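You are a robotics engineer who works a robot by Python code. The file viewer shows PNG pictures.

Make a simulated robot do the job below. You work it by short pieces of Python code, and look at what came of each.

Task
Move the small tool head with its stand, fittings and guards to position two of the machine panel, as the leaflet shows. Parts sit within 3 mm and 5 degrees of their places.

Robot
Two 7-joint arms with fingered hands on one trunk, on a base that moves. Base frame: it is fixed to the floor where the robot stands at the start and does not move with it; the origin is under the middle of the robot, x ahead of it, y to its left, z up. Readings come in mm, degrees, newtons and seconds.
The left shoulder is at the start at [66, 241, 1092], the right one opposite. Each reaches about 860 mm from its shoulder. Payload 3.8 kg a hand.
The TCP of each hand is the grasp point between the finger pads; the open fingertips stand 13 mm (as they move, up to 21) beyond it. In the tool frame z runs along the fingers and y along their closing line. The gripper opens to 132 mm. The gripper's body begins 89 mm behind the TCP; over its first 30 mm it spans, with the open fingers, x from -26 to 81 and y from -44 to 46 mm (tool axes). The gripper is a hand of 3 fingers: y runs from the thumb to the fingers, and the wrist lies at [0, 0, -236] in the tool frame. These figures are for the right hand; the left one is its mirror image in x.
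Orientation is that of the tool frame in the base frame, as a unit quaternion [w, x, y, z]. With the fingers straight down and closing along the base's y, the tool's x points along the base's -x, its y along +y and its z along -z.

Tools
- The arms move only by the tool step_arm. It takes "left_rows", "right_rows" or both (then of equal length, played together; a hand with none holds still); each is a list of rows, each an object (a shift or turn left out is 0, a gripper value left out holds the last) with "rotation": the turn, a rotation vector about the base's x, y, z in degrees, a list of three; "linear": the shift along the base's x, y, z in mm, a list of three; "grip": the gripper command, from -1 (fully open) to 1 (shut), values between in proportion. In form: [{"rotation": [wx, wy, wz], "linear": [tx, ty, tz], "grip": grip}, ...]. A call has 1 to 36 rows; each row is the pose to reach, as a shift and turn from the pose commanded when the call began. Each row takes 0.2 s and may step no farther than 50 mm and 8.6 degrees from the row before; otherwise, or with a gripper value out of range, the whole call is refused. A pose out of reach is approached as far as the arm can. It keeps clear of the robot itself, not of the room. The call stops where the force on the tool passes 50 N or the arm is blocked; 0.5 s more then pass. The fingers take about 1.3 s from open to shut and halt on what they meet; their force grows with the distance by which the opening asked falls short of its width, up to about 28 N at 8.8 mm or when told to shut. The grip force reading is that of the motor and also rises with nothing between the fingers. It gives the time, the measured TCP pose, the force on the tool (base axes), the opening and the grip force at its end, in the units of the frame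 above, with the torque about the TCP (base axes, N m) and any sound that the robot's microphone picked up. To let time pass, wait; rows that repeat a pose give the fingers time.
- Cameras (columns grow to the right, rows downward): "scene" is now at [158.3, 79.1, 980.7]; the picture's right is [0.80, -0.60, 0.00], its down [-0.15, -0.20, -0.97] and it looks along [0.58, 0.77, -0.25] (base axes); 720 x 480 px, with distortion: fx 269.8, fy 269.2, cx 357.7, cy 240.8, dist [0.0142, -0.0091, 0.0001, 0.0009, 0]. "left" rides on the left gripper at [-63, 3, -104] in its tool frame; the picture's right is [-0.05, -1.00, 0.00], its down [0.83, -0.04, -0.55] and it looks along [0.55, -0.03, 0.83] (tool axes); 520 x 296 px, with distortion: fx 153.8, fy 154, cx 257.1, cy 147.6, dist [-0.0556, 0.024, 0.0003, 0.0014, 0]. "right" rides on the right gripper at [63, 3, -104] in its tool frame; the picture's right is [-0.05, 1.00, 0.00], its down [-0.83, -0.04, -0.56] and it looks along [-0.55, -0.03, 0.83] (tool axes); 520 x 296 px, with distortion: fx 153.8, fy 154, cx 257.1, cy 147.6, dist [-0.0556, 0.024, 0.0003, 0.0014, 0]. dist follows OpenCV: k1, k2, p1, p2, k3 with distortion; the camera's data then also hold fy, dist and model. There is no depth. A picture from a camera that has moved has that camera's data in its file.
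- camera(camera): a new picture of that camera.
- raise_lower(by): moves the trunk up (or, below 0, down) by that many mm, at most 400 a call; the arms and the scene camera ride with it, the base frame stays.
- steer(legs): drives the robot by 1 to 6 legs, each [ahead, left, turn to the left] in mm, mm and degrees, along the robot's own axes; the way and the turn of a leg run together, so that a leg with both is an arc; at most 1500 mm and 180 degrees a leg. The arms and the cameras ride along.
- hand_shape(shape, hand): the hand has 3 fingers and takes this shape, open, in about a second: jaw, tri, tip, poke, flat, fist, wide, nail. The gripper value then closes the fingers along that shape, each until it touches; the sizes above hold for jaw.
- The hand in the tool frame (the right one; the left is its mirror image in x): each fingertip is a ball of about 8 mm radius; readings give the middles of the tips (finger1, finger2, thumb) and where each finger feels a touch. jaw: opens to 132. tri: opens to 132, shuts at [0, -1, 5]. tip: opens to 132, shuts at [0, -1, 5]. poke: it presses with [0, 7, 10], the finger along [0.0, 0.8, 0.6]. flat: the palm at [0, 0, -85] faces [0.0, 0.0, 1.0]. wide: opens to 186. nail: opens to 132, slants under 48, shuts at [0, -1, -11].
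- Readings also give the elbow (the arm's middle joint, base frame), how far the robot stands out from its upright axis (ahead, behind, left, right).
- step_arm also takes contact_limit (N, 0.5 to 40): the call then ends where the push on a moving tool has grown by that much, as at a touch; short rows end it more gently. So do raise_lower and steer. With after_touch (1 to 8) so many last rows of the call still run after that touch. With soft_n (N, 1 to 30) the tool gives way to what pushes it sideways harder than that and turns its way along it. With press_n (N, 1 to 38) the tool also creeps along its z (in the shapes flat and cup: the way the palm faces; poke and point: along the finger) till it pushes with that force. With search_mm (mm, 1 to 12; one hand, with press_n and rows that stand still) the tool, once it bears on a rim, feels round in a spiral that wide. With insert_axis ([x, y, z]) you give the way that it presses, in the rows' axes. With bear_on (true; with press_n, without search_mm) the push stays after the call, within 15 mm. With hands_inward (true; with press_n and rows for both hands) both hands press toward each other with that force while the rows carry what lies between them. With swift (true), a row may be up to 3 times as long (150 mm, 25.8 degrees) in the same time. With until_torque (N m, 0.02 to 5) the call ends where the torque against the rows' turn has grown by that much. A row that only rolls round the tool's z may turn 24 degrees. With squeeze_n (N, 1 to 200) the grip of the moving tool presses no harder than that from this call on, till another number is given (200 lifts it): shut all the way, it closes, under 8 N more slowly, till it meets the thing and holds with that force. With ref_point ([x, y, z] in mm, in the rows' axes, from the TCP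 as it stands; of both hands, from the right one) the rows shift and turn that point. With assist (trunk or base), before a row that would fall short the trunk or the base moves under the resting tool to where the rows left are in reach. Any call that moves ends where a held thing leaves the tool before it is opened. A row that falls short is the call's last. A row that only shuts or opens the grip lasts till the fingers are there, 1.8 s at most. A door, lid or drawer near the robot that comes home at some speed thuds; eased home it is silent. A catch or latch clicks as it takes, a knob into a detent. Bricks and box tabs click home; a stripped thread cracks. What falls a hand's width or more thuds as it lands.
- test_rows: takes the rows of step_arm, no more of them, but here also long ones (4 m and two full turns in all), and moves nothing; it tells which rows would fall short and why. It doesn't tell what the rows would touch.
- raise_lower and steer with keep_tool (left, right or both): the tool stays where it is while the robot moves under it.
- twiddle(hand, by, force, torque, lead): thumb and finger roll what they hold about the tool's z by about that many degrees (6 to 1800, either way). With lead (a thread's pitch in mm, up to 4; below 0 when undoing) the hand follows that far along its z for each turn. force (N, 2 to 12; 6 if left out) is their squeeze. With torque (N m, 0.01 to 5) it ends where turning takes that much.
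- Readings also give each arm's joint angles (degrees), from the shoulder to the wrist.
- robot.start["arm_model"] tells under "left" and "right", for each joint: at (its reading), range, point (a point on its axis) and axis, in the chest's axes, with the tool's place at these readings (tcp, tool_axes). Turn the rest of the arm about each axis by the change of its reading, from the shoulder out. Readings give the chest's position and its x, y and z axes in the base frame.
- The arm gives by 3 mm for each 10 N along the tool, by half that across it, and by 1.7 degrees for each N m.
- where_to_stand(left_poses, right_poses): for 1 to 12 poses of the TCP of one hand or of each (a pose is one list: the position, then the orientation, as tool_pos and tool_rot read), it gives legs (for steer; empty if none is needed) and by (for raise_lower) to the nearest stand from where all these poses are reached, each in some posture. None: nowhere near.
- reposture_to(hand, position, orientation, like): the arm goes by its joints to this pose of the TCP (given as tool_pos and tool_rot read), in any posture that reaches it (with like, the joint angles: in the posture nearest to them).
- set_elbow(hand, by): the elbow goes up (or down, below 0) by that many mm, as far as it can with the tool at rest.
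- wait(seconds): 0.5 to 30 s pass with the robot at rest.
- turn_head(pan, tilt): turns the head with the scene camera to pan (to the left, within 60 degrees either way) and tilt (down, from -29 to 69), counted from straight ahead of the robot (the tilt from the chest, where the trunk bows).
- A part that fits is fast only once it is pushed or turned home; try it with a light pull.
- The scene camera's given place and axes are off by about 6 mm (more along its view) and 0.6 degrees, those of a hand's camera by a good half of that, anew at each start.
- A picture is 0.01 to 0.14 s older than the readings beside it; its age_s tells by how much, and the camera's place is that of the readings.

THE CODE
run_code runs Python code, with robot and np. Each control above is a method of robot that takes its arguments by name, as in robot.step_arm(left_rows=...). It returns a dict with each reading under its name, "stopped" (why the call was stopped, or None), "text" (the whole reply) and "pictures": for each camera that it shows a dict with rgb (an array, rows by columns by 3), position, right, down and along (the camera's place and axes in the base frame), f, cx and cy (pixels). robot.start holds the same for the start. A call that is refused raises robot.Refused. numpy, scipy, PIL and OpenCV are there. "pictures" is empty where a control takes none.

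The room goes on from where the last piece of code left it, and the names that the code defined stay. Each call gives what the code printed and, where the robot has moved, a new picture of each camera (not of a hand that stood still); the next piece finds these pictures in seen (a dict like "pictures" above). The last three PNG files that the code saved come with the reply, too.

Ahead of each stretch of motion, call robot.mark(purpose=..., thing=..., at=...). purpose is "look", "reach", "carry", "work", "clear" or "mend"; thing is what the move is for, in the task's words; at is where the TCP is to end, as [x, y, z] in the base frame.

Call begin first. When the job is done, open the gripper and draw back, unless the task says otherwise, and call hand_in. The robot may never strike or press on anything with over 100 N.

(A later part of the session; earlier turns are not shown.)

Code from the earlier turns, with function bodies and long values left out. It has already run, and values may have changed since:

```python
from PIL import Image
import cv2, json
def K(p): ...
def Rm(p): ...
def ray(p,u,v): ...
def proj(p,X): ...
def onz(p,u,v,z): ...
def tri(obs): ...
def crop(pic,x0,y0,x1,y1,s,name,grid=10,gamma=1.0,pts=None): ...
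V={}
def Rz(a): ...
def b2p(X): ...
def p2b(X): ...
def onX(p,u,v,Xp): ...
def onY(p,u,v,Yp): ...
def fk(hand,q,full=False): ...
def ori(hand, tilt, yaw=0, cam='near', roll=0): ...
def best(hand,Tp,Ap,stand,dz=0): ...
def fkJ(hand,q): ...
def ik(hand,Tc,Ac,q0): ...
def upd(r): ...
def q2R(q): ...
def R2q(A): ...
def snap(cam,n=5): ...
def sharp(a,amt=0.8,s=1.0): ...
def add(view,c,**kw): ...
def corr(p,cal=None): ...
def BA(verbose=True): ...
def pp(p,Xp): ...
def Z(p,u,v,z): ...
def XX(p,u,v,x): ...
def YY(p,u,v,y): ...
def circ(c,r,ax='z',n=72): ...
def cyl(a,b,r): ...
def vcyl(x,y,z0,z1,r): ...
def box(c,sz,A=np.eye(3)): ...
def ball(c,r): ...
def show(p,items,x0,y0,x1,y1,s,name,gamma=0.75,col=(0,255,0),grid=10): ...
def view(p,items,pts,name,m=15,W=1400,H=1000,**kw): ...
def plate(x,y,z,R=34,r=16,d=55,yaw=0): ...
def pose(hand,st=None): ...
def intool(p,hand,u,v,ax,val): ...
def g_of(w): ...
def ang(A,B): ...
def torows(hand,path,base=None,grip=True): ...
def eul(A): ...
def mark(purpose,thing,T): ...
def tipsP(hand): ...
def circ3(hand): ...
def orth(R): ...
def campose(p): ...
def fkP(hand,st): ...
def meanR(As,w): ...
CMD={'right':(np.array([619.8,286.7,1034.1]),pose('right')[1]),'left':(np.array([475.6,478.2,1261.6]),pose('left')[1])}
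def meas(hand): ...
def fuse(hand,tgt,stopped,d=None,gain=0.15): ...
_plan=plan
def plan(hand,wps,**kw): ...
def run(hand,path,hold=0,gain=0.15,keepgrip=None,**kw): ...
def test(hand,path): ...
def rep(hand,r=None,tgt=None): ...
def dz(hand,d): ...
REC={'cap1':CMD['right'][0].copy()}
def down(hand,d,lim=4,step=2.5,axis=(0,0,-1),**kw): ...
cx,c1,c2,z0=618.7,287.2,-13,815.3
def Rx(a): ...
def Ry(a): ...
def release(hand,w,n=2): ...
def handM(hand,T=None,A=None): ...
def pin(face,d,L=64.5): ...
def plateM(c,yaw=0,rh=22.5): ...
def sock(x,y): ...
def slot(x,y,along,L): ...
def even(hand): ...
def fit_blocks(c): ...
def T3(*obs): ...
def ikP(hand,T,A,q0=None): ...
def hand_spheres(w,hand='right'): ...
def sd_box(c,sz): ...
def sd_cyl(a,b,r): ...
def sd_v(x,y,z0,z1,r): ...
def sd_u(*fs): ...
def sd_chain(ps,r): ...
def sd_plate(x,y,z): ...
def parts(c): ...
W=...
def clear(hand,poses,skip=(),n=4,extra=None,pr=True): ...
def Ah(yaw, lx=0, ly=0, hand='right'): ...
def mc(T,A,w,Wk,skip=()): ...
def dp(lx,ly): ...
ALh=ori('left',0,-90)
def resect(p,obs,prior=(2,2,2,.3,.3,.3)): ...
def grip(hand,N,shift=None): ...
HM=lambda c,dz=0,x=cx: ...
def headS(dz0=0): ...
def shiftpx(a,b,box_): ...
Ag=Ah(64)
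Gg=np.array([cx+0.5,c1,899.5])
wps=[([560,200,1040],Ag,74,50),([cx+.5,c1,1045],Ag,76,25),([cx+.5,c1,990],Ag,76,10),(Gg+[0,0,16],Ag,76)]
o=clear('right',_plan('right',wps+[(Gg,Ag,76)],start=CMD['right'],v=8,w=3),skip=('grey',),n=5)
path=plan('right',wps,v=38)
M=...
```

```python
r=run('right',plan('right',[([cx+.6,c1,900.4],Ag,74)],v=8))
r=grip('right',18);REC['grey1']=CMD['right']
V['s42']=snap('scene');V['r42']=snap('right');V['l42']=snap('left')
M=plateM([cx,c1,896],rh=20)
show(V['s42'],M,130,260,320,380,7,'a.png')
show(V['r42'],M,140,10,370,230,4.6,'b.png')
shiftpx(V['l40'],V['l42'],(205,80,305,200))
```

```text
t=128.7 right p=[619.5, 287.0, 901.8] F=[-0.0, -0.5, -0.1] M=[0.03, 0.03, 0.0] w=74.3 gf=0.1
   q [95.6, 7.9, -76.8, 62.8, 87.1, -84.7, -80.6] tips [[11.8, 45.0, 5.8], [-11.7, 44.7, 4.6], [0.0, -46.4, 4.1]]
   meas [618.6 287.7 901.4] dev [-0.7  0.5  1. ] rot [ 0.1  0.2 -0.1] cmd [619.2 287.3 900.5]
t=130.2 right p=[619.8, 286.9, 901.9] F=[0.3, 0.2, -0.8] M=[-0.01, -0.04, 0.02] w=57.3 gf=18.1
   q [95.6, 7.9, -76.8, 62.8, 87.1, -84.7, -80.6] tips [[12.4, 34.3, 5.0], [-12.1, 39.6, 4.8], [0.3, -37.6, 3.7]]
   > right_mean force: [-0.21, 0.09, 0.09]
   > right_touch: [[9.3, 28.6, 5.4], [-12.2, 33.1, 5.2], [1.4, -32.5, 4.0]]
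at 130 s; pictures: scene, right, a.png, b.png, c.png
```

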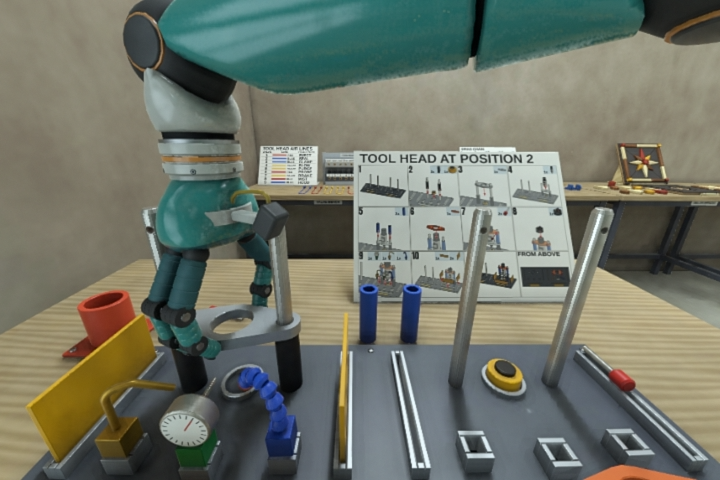

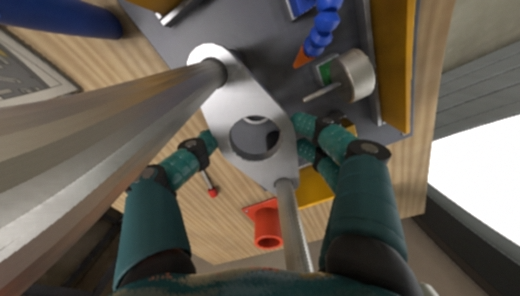

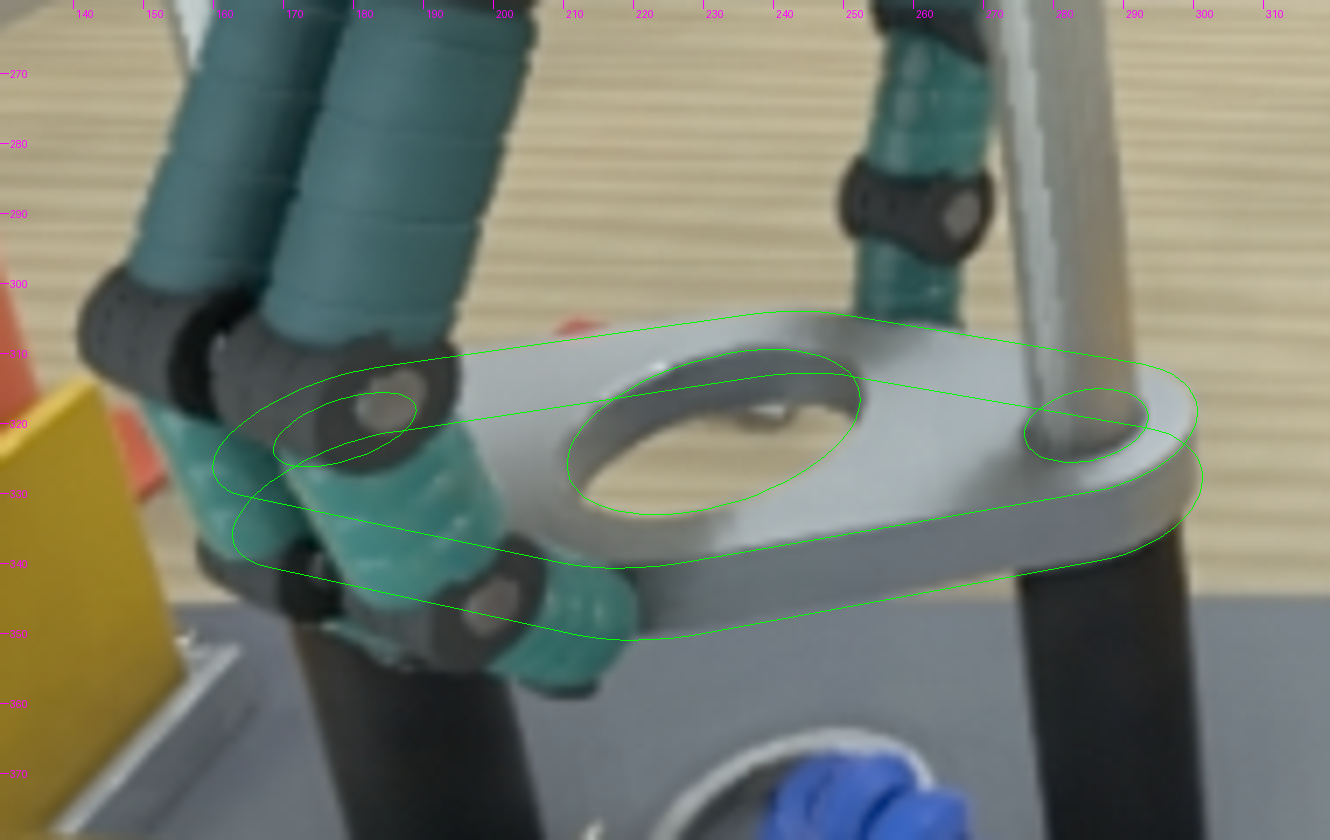

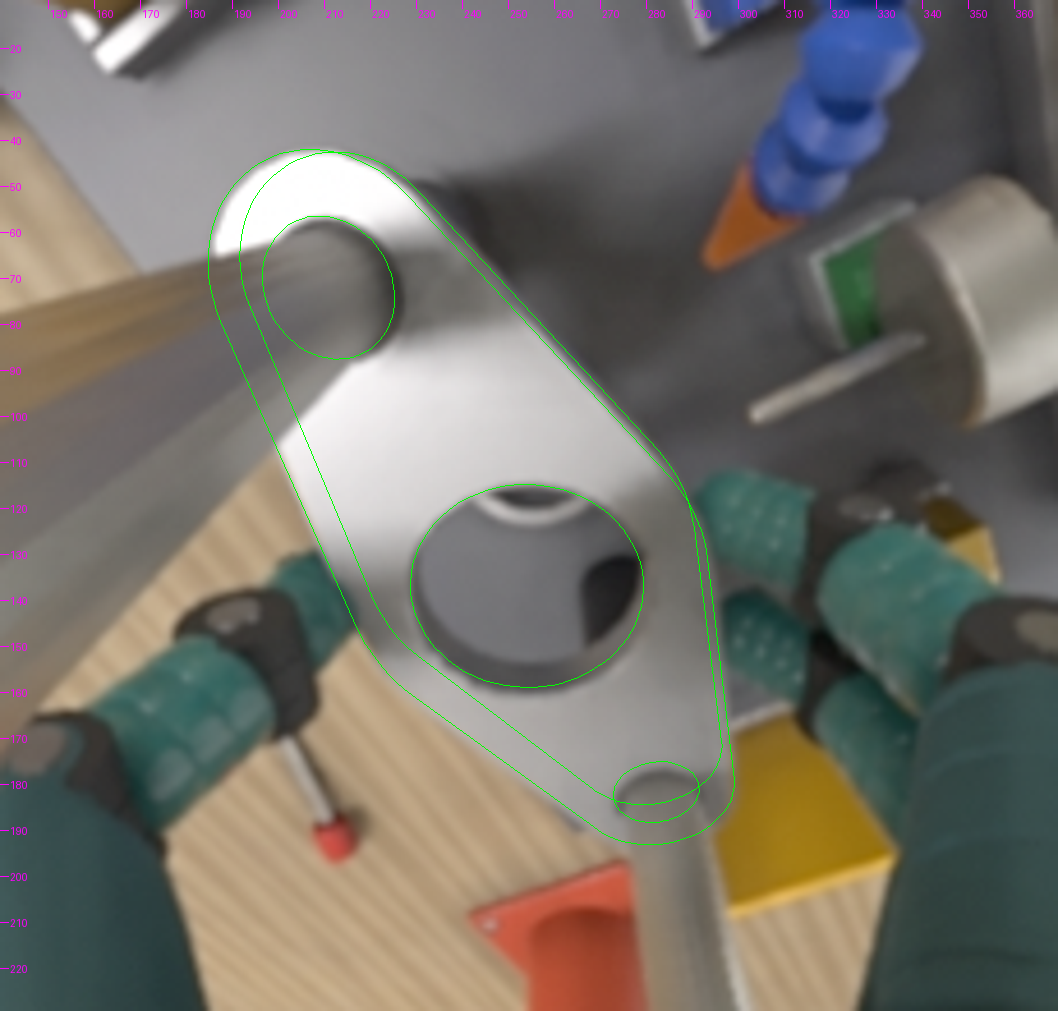

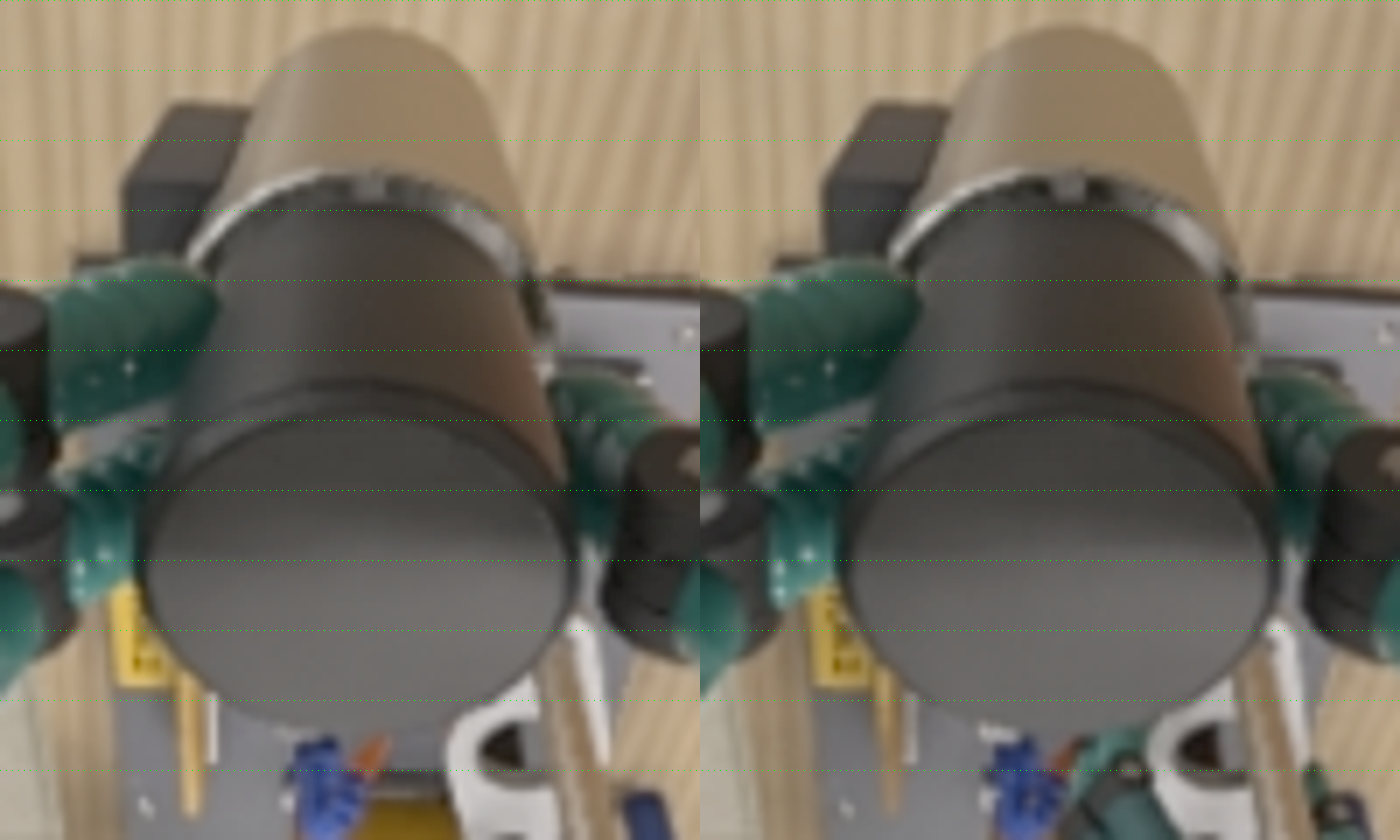

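```python
mark('carry','grey lower plate',[485,-47,852])
r=run('right',plan('right',[(dz('right',146),Ag)],v=16,acc=8),hold=1)
V['s43']=snap('scene');V['r43']=snap('right');T,A=CMD['right']
offg=np.array([cx,c1,896])-REC['grey1'][0]
M=plateM(T+offg,rh=20)+vcyl(cx,c1-55,990,1019,8)+vcyl(cx,c1+55,990,1019,8)
show(V['s43'],M,100,130,320,250,6.5,'a.png')
show(V['r43'],M,140,10,370,230,4.6,'b.png')
```

```text
t=132.8 right p=[620.6, 287.0, 1046.9] F=[0.2, 0.4, -1.0] M=[0.0, 0.0, -0.01] w=56.3 gf=17.8
   q [107.4, 11.4, -68.0, 61.8, 94.9, -96.8, -81.1] tips [[12.3, 33.3, 5.3], [-11.8, 38.0, 5.6], [0.3, -37.6, 3.7]]
   > right_touch: [[9.1, 28.0, 5.7], [-13.1, 33.2, 5.2], [0.2, -32.3, 4.2]]
   meas [ 619.4  287.2 1045.9] dev [ 0.2 -0.  -0.6] rot [ 0.1  0.2 -0.1] cmd [ 619.2  287.3 1046.5]
at 133 s; pictures: scene, right, a.png, b.png
```

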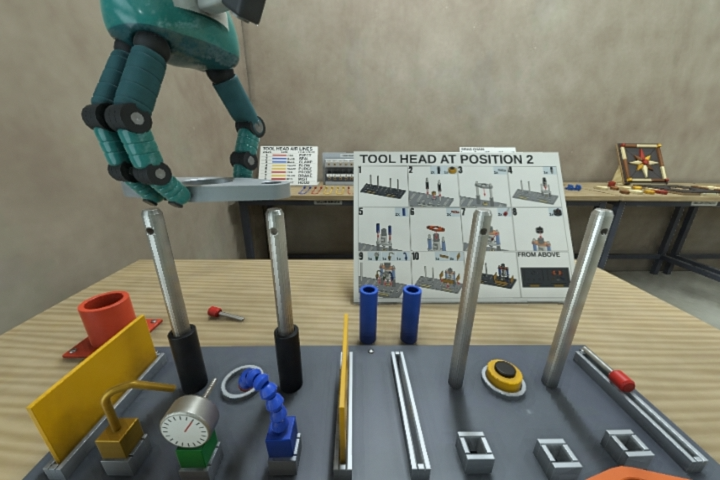

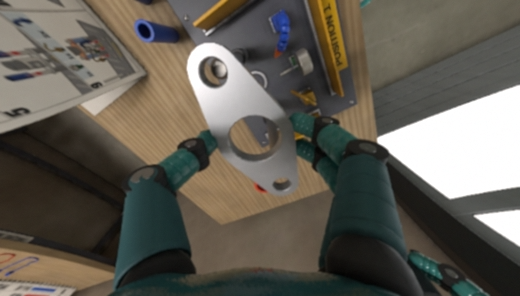

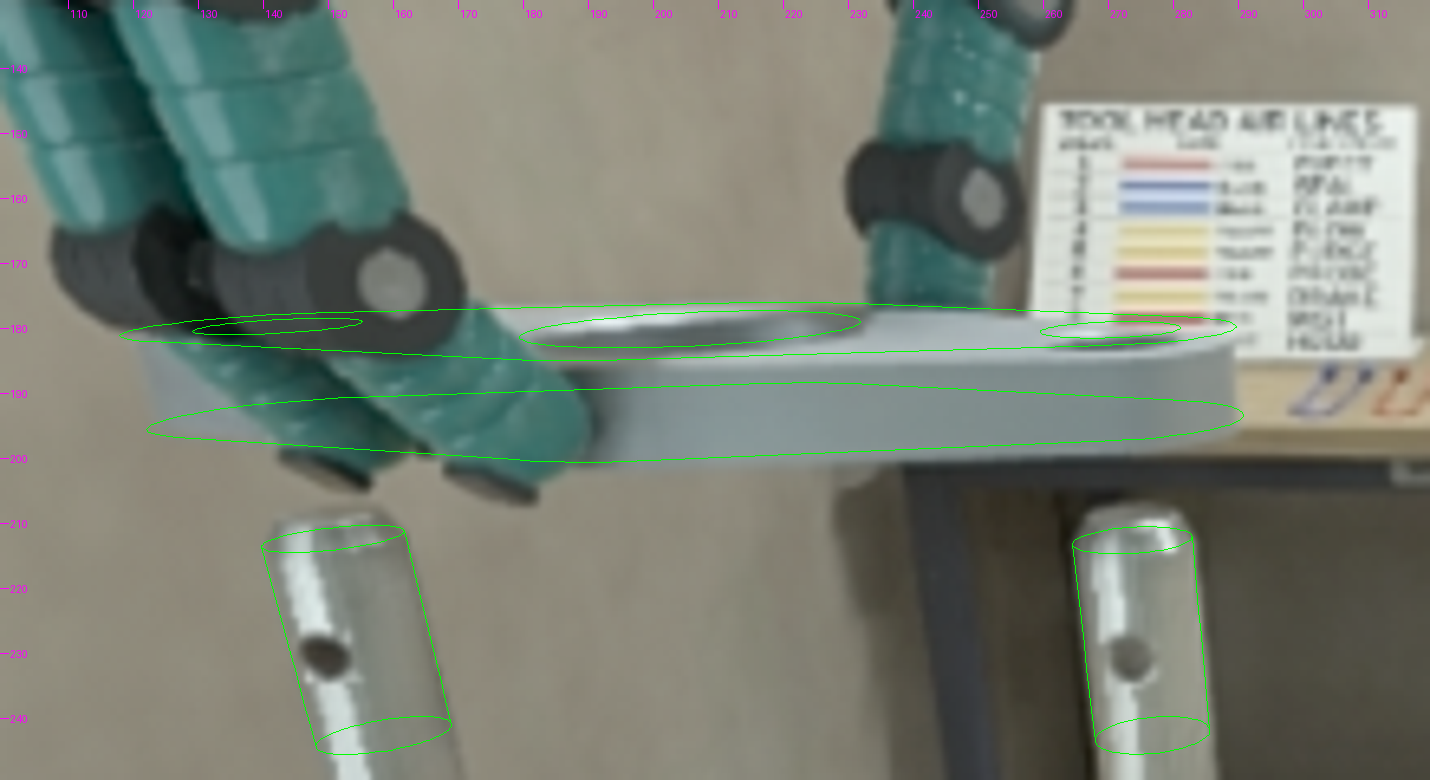

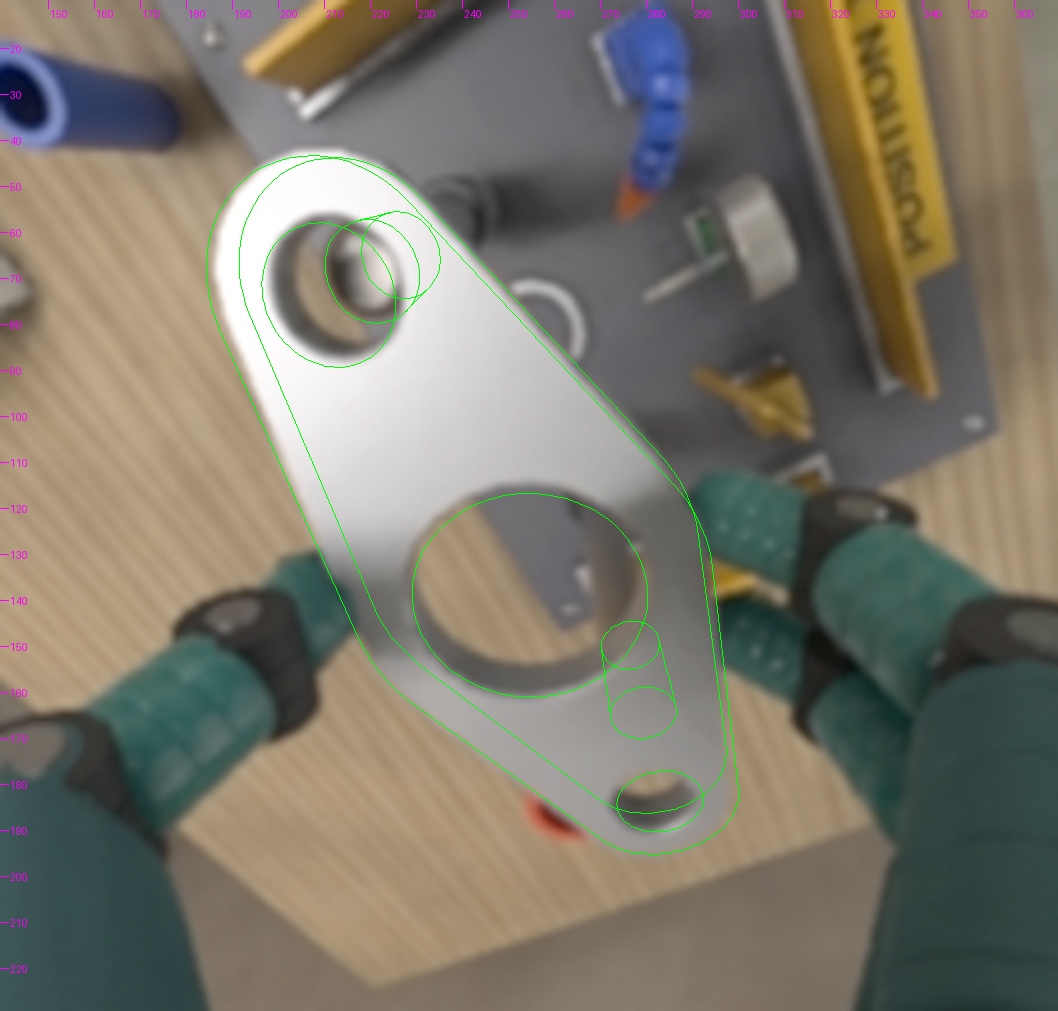

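```python
Tp=np.array([484.4,-47.4,847])-offg;print(Tp)
del W['grey']
wps=[([585,255,1056],Ag,None,30),([500,20,1010],Ag,None,90),([Tp[0],Tp[1],905],Ag,None,40),(Tp+[0,0,8],Ag)]
path=plan('right',wps,v=42);clear('right',[(T,A,58) for T,A,w in path]+[(Tp,Ag,72)],skip=('orange',));test('right',path)
r=run('right',path,gain=.3)
V['r44']=snap('right');T,A=CMD['right']
show(V['r44'],plateM(T+offg,rh=20)+slot(484.2,-13,'y',192),140,10,370,230,4.6,'b.png')
if not r['stopped']: r=down('right',14,3)
REC['grey_park']=CMD['right']
V['r45']=snap('right');T,A=CMD['right'];print(T+offg)
show(V['r45'],plateM(T+offg,rh=20)+slot(484.2,-13,'y',192),140,10,370,230,4.6,'c.png')
```

```text
[484.9 -47.3 851.5]
  clear: sock2 3.2 (nail), post1R 15.5 (nail), panel 20.7 (nail), slots2 23.9 (finger0)
15 rows: every row is in reach
t=136.2 right p=[484.7, -49.1, 860.9] F=[0.7, 0.0, -0.9] M=[-0.01, -0.02, 0.0] w=56.4 gf=17.9
   q [66.0, 68.9, -70.9, 132.2, 74.9, -81.4, -76.0] tips [[12.3, 33.3, 5.3], [-11.8, 38.0, 5.6], [0.3, -37.6, 3.7]]
   > right_touch: [[9.6, 26.8, 4.9], [-12.4, 33.3, 5.1], [0.6, -32.0, 4.2]]
   meas [484.3 -49.  859.9] dev [-0.6 -1.7  0.3] rot [-0.3  0.1 -0. ] cmd [484.7 -47.8 859.7]
t=137.8 right p=[484.7, -48.7, 852.3] F=[-0.1, -1.7, 0.4] M=[0.03, 0.02, 0.02] w=56.4 gf=18.1
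   q [65.3, 68.3, -71.4, 131.6, 73.7, -81.0, -76.1] tips [[12.3, 33.3, 5.3], [-11.8, 38.0, 5.6], [0.3, -37.6, 3.7]]
   STOPPED: stopped in row 6 (right hand): the force on the tool changed by as much as was asked; the commanded pose now lies on the row's line, as far along as the tool got
   > right_touch: [[10.1, 27.3, 5.4], [-12.3, 31.5, 5.0], [1.0, -32.6, 3.9]]
   > stopped in row 6 (right hand): the force on the tool changed by as much as was asked; the commanded pose now lies on the row's line, as far along as the tool got
   meas [484.4 -47.5 851.7] dev [-0.3  0.3  6.1] rot [-0.2  0.  -0.1] cmd [484.6 -47.7 851.7]
[484.1 -47.8 847.2]
at 138 s; pictures: scene, right, b.png, c.png
```

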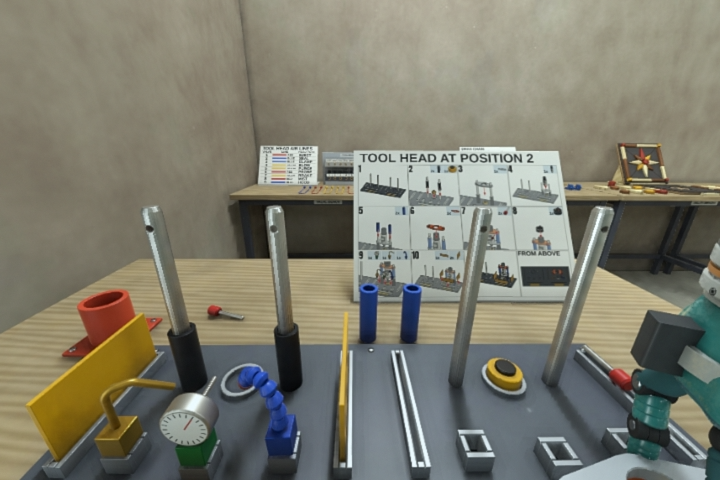

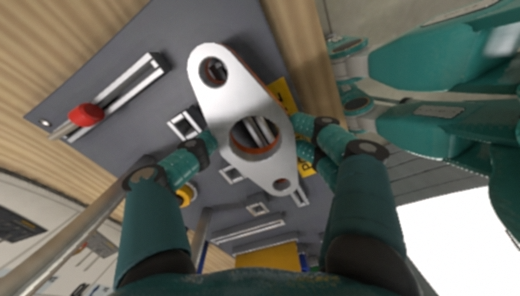

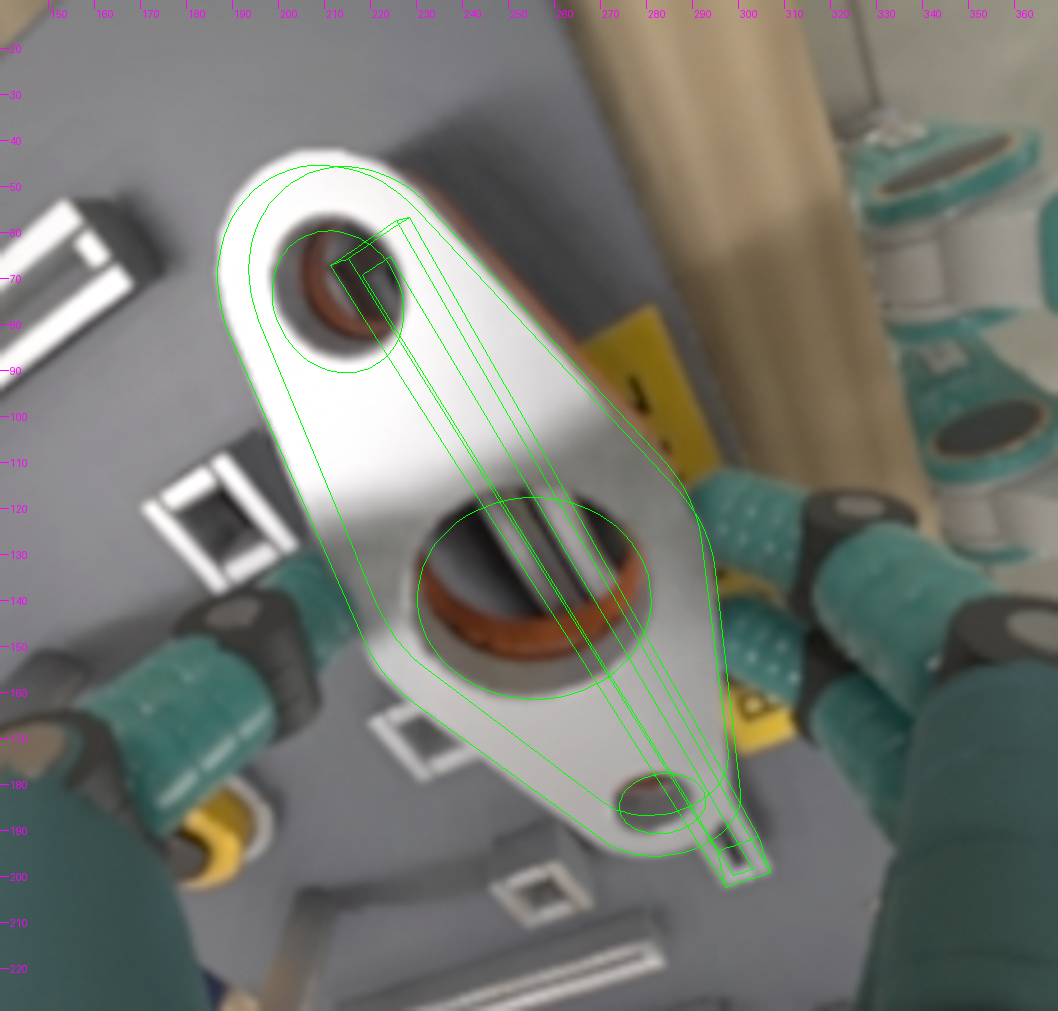

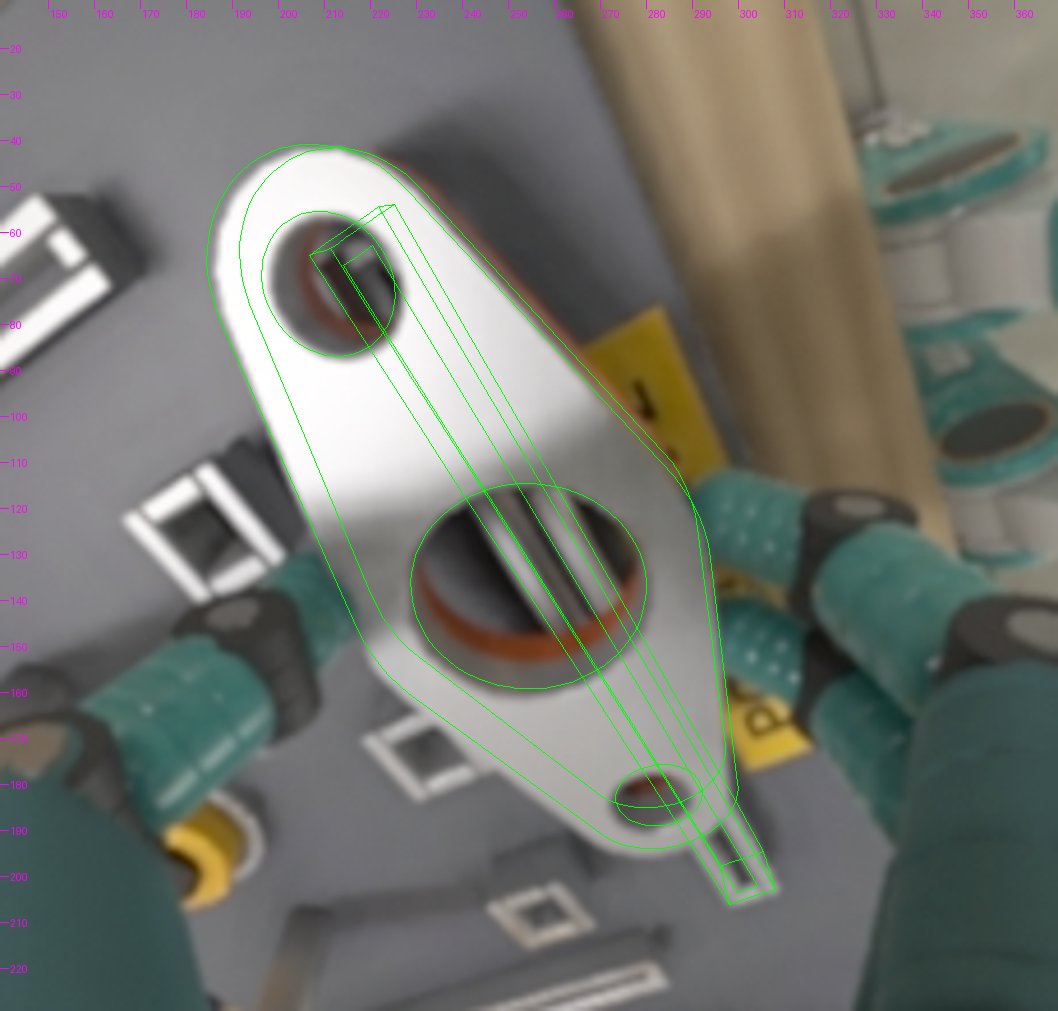

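```python
W['plates']=sd_u(sd_plate(484.4,-47.5,835),sd_plate(484.2,-47.7,847));del W['orange']
for th in(28,31):
 for yaw in(0,20,40):
  A=ori('right',th,yaw);print('th',th,'yaw',yaw)
  for nm,y in(('1R',c1-55),('1L',c1+55),('2R',c2-55),('2L',c2+55)):
    T=np.array([cx,y,878.5])-4.7*A[:,2]-1.0*A[:,1]
    o=clear('right',[(T,A,38)],skip=('blackL','blackR'),n=3,pr=False)
    q,e,mg,ps=ikP('right',T,A);q2,e2,mg2,ps2=ikP('right',T+[0,0,148],A)
    print('  ',nm,[(k,v[0],v[1]) for k,v in o],'| margin',round(mg),round(mg2),'elbow',round(q[3]),round(q2[3]))
```

```text
th 28 yaw 0
   1R [('post1R', 0.4, 'box'), ('guardR', 11.6, 'thumb1'), ('hose', 21.6, 'finger0')] | margin 34 35 elbow 99 102
   1L [('post1L', 0.4, 'box'), ('guardL', 8.9, 'finger1'), ('gauge', 33.5, 'thumb1')] | margin 24 31 elbow 75 78
   2R [('post2R', 0.4, 'box'), ('puck', 27.0, 'nail'), ('pinR', 38.0, 'nail')] | margin 16 13 elbow 128 131
   2L [('post2L', 0.4, 'box'), ('puck', 32.6, 'nail'), ('post2R', 41.5, 'thumb1')] | margin 20 17 elbow 124 127
th 28 yaw 20
   1R [('post1R', 0.4, 'box'), ('hose', 7.9, 'finger1'), ('guardR', 9.6, 'thumb1')] | margin 35 35 elbow 104 107
   1L [('post1L', 0.4, 'box'), ('guardL', 13.4, 'finger0'), ('brass', 28.8, 'finger2')] | margin 30 35 elbow 83 86
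   2R [('post2R', 0.4, 'box'), ('puck', 29.9, 'nail'), ('ring2', 43.1, 'nail')] | margin 18 15 elbow 126 129
   2L [('post2L', 0.4, 'box'), ('post2R', 33.0, 'thumb1'), ('puck', 34.1, 'nail')] | margin 20 17 elbow 124 127
th 28 yaw 40
   1R [('hose', -2.7, 'finger1'), ('post1R', 0.4, 'box'), ('guardR', 11.9, 'thumb1')] | margin 39 35 elbow 105 108
   1L [('post1L', 0.4, 'box'), ('brass', 12.3, 'finger1'), ('guardL', 18.5, 'finger0')] | margin 34 35 elbow 87 90
   2R [('post2R', 0.4, 'box'), ('puck', 35.8, 'nail'), ('ring2', 46.6, 'nail')] | margin 23 21 elbow 121 123
   2L [('post2L', 0.4, 'box'), ('post2R', 30.3, 'body'), ('puck', 38.4, 'thumb0')] | margin 23 20 elbow 121 124
th 31 yaw 0
   1R [('post1R', 6.6, 'box'), ('guardR', 11.0, 'thumb1'), ('gauge', 20.7, 'finger1')] | margin 34 35 elbow 101 104
   1L [('post1L', 6.6, 'box'), ('guardL', 8.5, 'finger1'), ('gauge', 32.0, 'thumb1')] | margin 23 31 elbow 77 81
   2R [('post2R', 6.6, 'box'), ('puck', 26.7, 'nail'), ('pinR', 38.3, 'nail')] | margin 15 11 elbow 129 133
   2L [('post2L', 6.6, 'box'), ('puck', 32.8, 'nail'), ('slots2', 42.0, 'nail')] | margin 19 15 elbow 125 129
th 31 yaw 20
   1R [('hose', 6.5, 'finger1'), ('post1R', 6.6, 'box'), ('guardR', 8.6, 'thumb1')] | margin 34 34 elbow 106 110
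   1L [('post1L', 6.6, 'box'), ('guardL', 13.8, 'finger0'), ('brass', 26.0, 'finger2')] | margin 30 35 elbow 86 89
   2R [('post2R', 6.6, 'box'), ('puck', 29.3, 'nail'), ('ring2', 42.6, 'nail')] | margin 17 13 elbow 127 131
   2L [('post2L', 6.6, 'box'), ('post2R', 32.5, 'thumb1'), ('puck', 34.4, 'nail')] | margin 18 14 elbow 126 130
th 31 yaw 40
   1R [('hose', -4.0, 'finger1'), ('post1R', 6.6, 'box'), ('guardR', 10.7, 'thumb1')] | margin 36 33 elbow 108 111
   1L [('post1L', 6.6, 'box'), ('brass', 10.2, 'finger1'), ('guardL', 19.2, 'finger0')] | margin 34 35 elbow 89 93
   2R [('post2R', 6.6, 'box'), ('puck', 35.1, 'nail'), ('ring2', 46.0, 'nail')] | margin 22 19 elbow 122 125
   2L [('post2L', 6.6, 'box'), ('post2R', 30.3, 'body'), ('puck', 38.4, 'thumb0')] | margin 21 18 elbow 123 126
at 138 s; pictures: none, as the robot has not moved
```

```python
def Gblk(y,A): return np.array([cx,y,878.5])-4.7*A[:,2]-1.0*A[:,1]
Ab=ori('right',30,3);G=Gblk(c1-55,Ab)
mark('clear','grey lower plate',dz('right',60))
release('right',73)
wps=[(dz('right',55),None,73,25),([515,120,985],ori('right',22,20),45,60),(G-75*Ab[:,2],Ab,40,30),(G-22*Ab[:,2],Ab,38)]
clear('right',_plan('right',wps+[(G,Ab,38)],start=CMD['right'],v=10,w=3),skip=('plates','blackR'),n=5)
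path=plan('right',wps,v=44);test('right',path)
mark('reach','right black sleeve',G)
r=run('right',path,gain=.3)
V['s46']=snap('scene');V['r46']=snap('right')
M=handM('right')+vcyl(cx,c1-55,815.3,890,12.5)+vcyl(cx,c1-55,890,1019,8)
show(V['s46'],M,190,230,390,420,5,'a.png')
show(V['r46'],M,180,60,340,230,6,'b.png')
```

```text
t=139.0 right p=[484.8, -48.6, 852.1] F=[-0.9, -0.8, -0.6] M=[-0.02, -0.0, 0.02] w=73.2 gf=0.1
   q [65.2, 68.3, -71.4, 131.7, 73.6, -81.0, -76.0] tips [[10.8, 44.1, 5.0], [-11.9, 44.9, 5.0], [0.2, -46.1, 4.4]]
   > right_mean force: [0.12, -0.24, 0.57]
  clear: post1R 4.5 (box), guardR 10.6 (thumb1), sock2 10.7 (nail), hose 17.7 (finger0), gauge 20.1 (finger1)
16 rows: every row is in reach
t=142.6 right p=[605.7, 229.8, 903.2] F=[-0.9, -1.1, -0.1] M=[-0.01, 0.0, 0.01] w=38.7 gf=0.1
   q [83.7, 20.2, -75.9, 104.8, 46.5, -93.0, 6.6] tips [[12.4, 28.5, 5.8], [-12.0, 27.4, 4.9], [0.2, -27.9, 4.6]]
   meas [605.9 229.9 901.9] dev [ 0.4 -0.6  0.3] rot [ 0.  0. -0.] cmd [605.5 230.3 901.7]
at 143 s; pictures: scene, right, a.png, b.png
```

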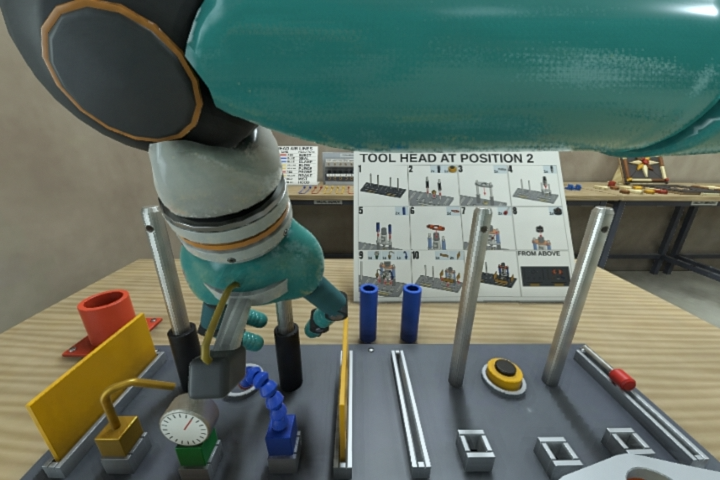

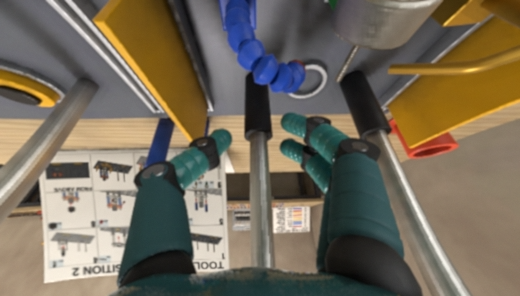

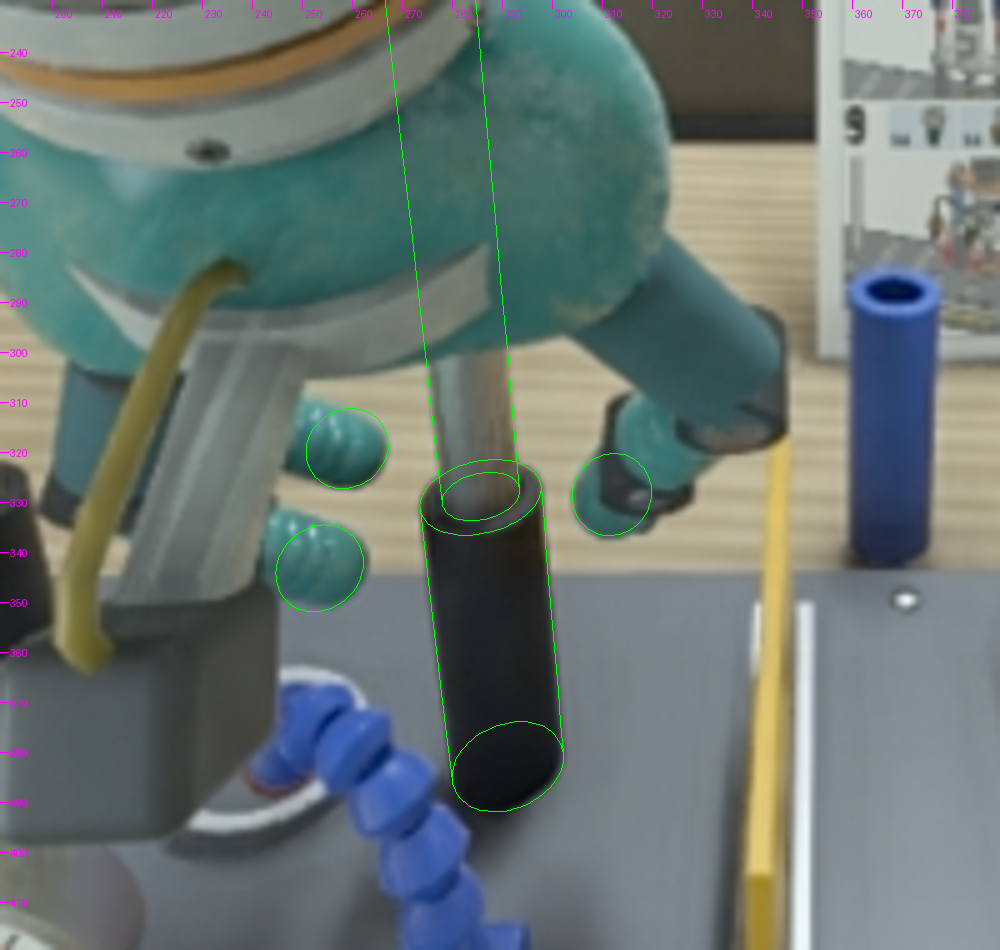

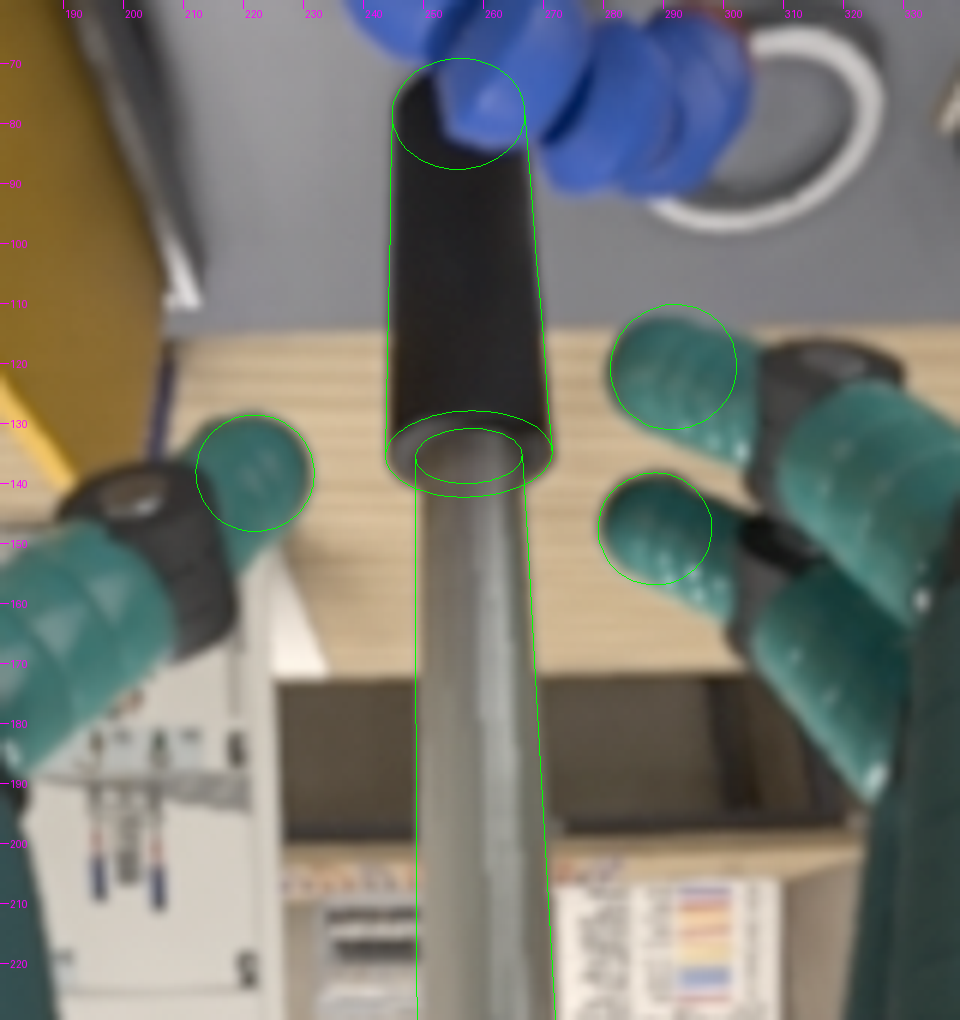

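```python
G=G+[0,0,-1.2]
Ab2=ori('right',30,22)
test('right',[(G,Ab,38),(G+[0,0,110],Ab,38),(G+[0,0,220],Ab,38),(G+[0,-150,222],Ab2,38),(G+[0,-300,220],Ab2,38),(G+[0,-300,0],Ab2,38)])
r=run('right',plan('right',[(G,Ab,37)],v=9))
r=grip('right',15);REC['kR1']=CMD['right']
V['s47']=snap('scene');V['r47']=snap('right')
M=handM('right')+vcyl(cx,c1-55,815.3,890,12.5)+vcyl(cx,c1-55,890,1019,8)
show(V['s47'],M,230,290,350,410,8,'a.png')
show(V['r47'],M,200,60,320,200,7,'b.png')
```

```text
6 rows: every row is in reach
t=144.0 right p=[616.5, 231.1, 882.5] F=[0.4, -0.1, 0.4] M=[0.02, 0.0, 0.0] w=36.7 gf=0.0
   q [82.3, 19.6, -77.3, 101.5, 44.7, -90.1, 5.2] tips [[11.9, 27.4, 5.4], [-12.0, 27.4, 4.9], [0.3, -27.0, 3.5]]
   meas [616.6 232.  881.3] dev [ 0.2  0.9 -0.1] rot [ 0.1  0.1 -0.1] cmd [616.4 231.2 881.4]
t=145.8 right p=[616.1, 231.3, 882.5] F=[-0.5, 0.7, 0.1] M=[0.03, 0.04, -0.01] w=18.4 gf=14.7
   q [82.3, 19.6, -77.3, 101.5, 44.7, -90.1, 5.2] tips [[11.8, 16.2, 5.4], [-11.5, 18.3, 5.0], [-0.3, -17.1, 4.4]]
   > right_mean force: [-0.21, 0.06, 0.1]
   > right_touch: [[8.8, 12.2, 7.1], [-9.0, 13.0, 3.7], [-2.4, -10.9, 4.7]]
at 146 s; pictures: scene, right, a.png, b.png
```

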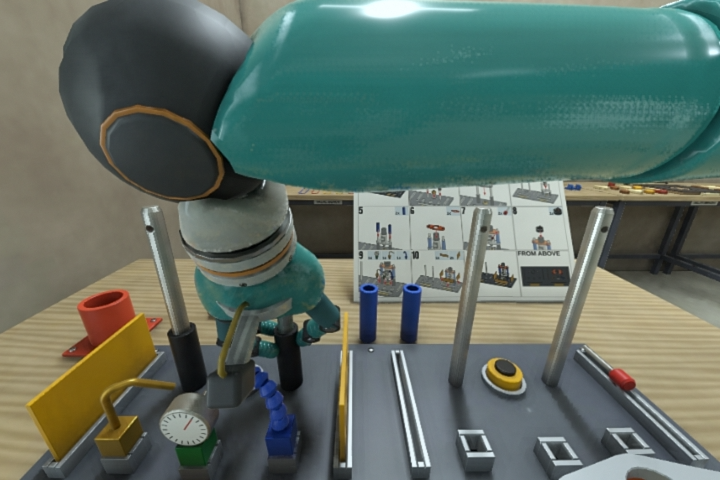

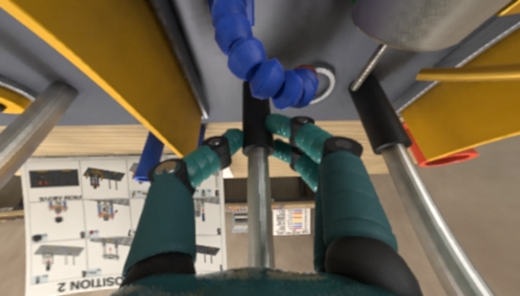

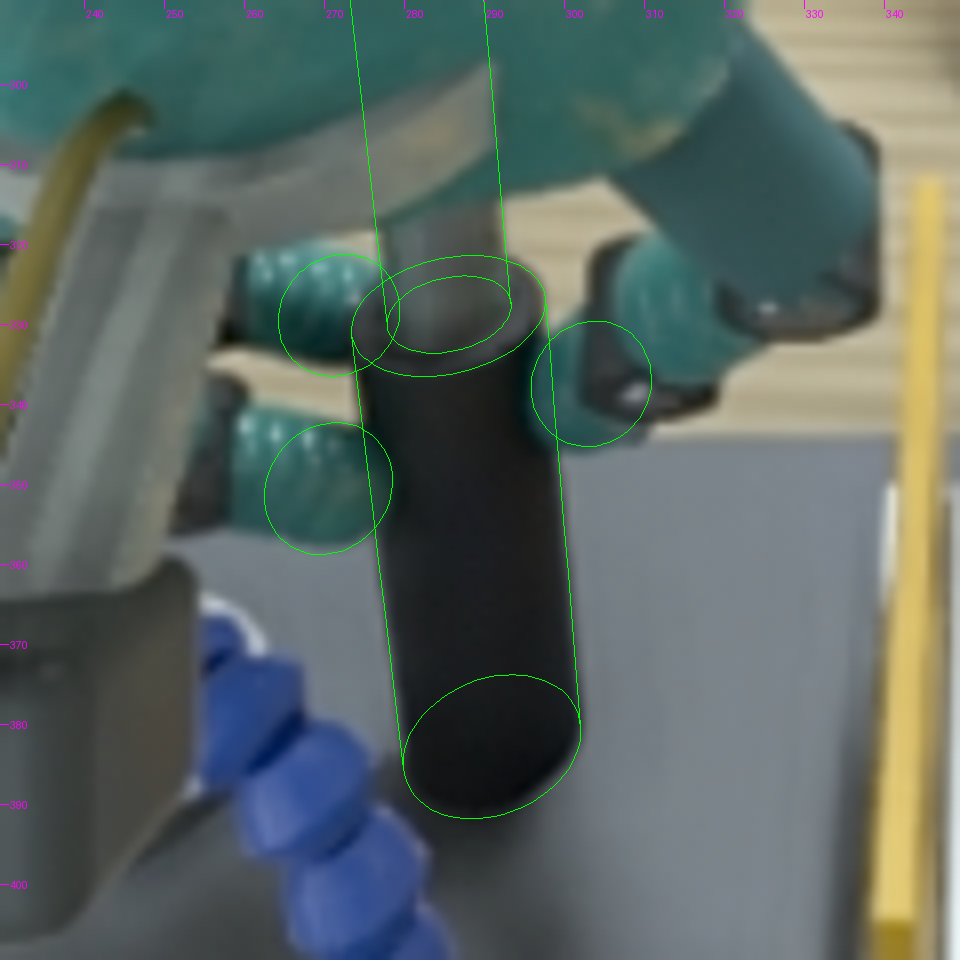

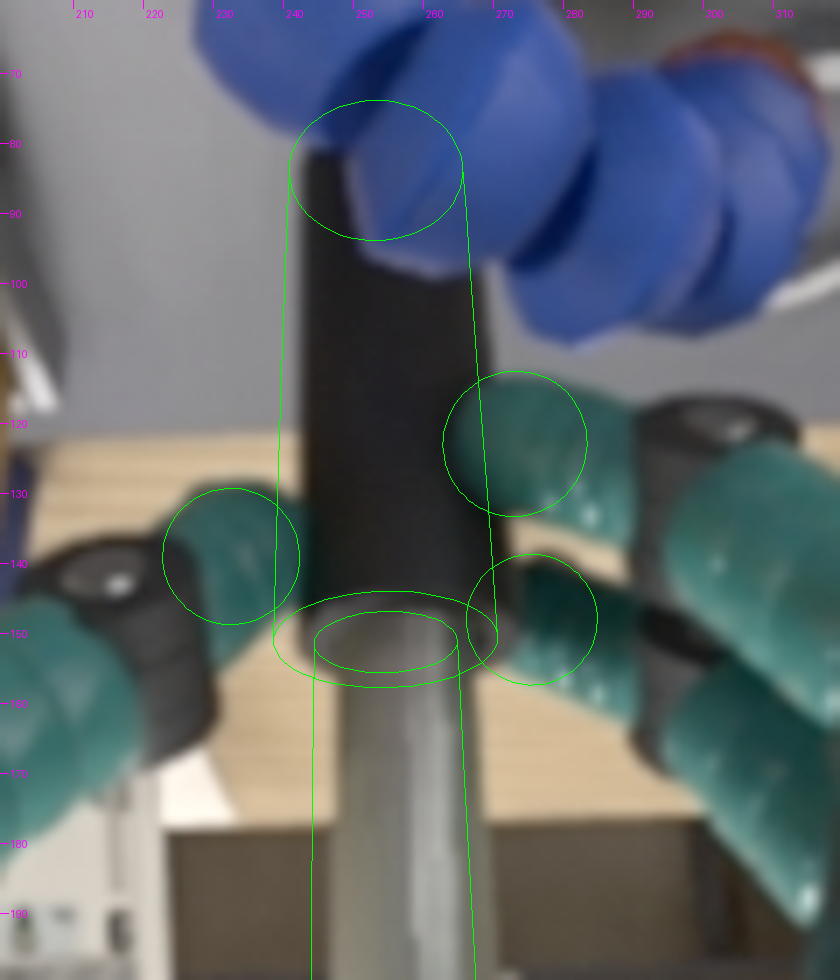

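```python
mark('carry','right black sleeve',G+[0,-300,0])
T,A=CMD['right'];KB=A.T@(np.array([cx,c1-55,815.3])-T);KA=A.T@np.array([0,0,1.])
r=run('right',plan('right',[(dz('right',220),Ab)],v=22,acc=9))
V['s48']=snap('scene');V['r48']=snap('right');T,A=CMD['right']
def slv(T,A,KB,KA,L): return cyl(T+A@KB,T+A@(KB+L*KA),12.5)
M=slv(T,A,KB,KA,74.7)+vcyl(cx,c1-55,990,1019,8)
show(V['s48'],M,200,70,340,240,6,'a.png')
show(V['r48'],M,200,40,320,180,7,'b.png')
```

```text
t=149.0 right p=[616.8, 230.4, 1102.1] F=[-0.3, 0.6, 0.9] M=[0.01, 0.04, -0.02] w=18.0 gf=14.4
   q [106.3, 26.9, -64.2, 102.1, 71.9, -99.4, 1.4] tips [[12.3, 13.7, 5.2], [-11.5, 18.3, 5.0], [-0.3, -17.1, 4.4]]
   > right_touch: [[6.8, 11.4, 7.2], [-9.9, 12.2, 3.8], [-2.2, -10.8, 4.5]]
   meas [ 616.8  230.3 1100.3] dev [ 0.4 -0.9 -1.1] rot [ 0.1 -0.  -0. ] cmd [ 616.5  231.1 1101.2]
at 149 s; pictures: scene, right, a.png, b.png
```

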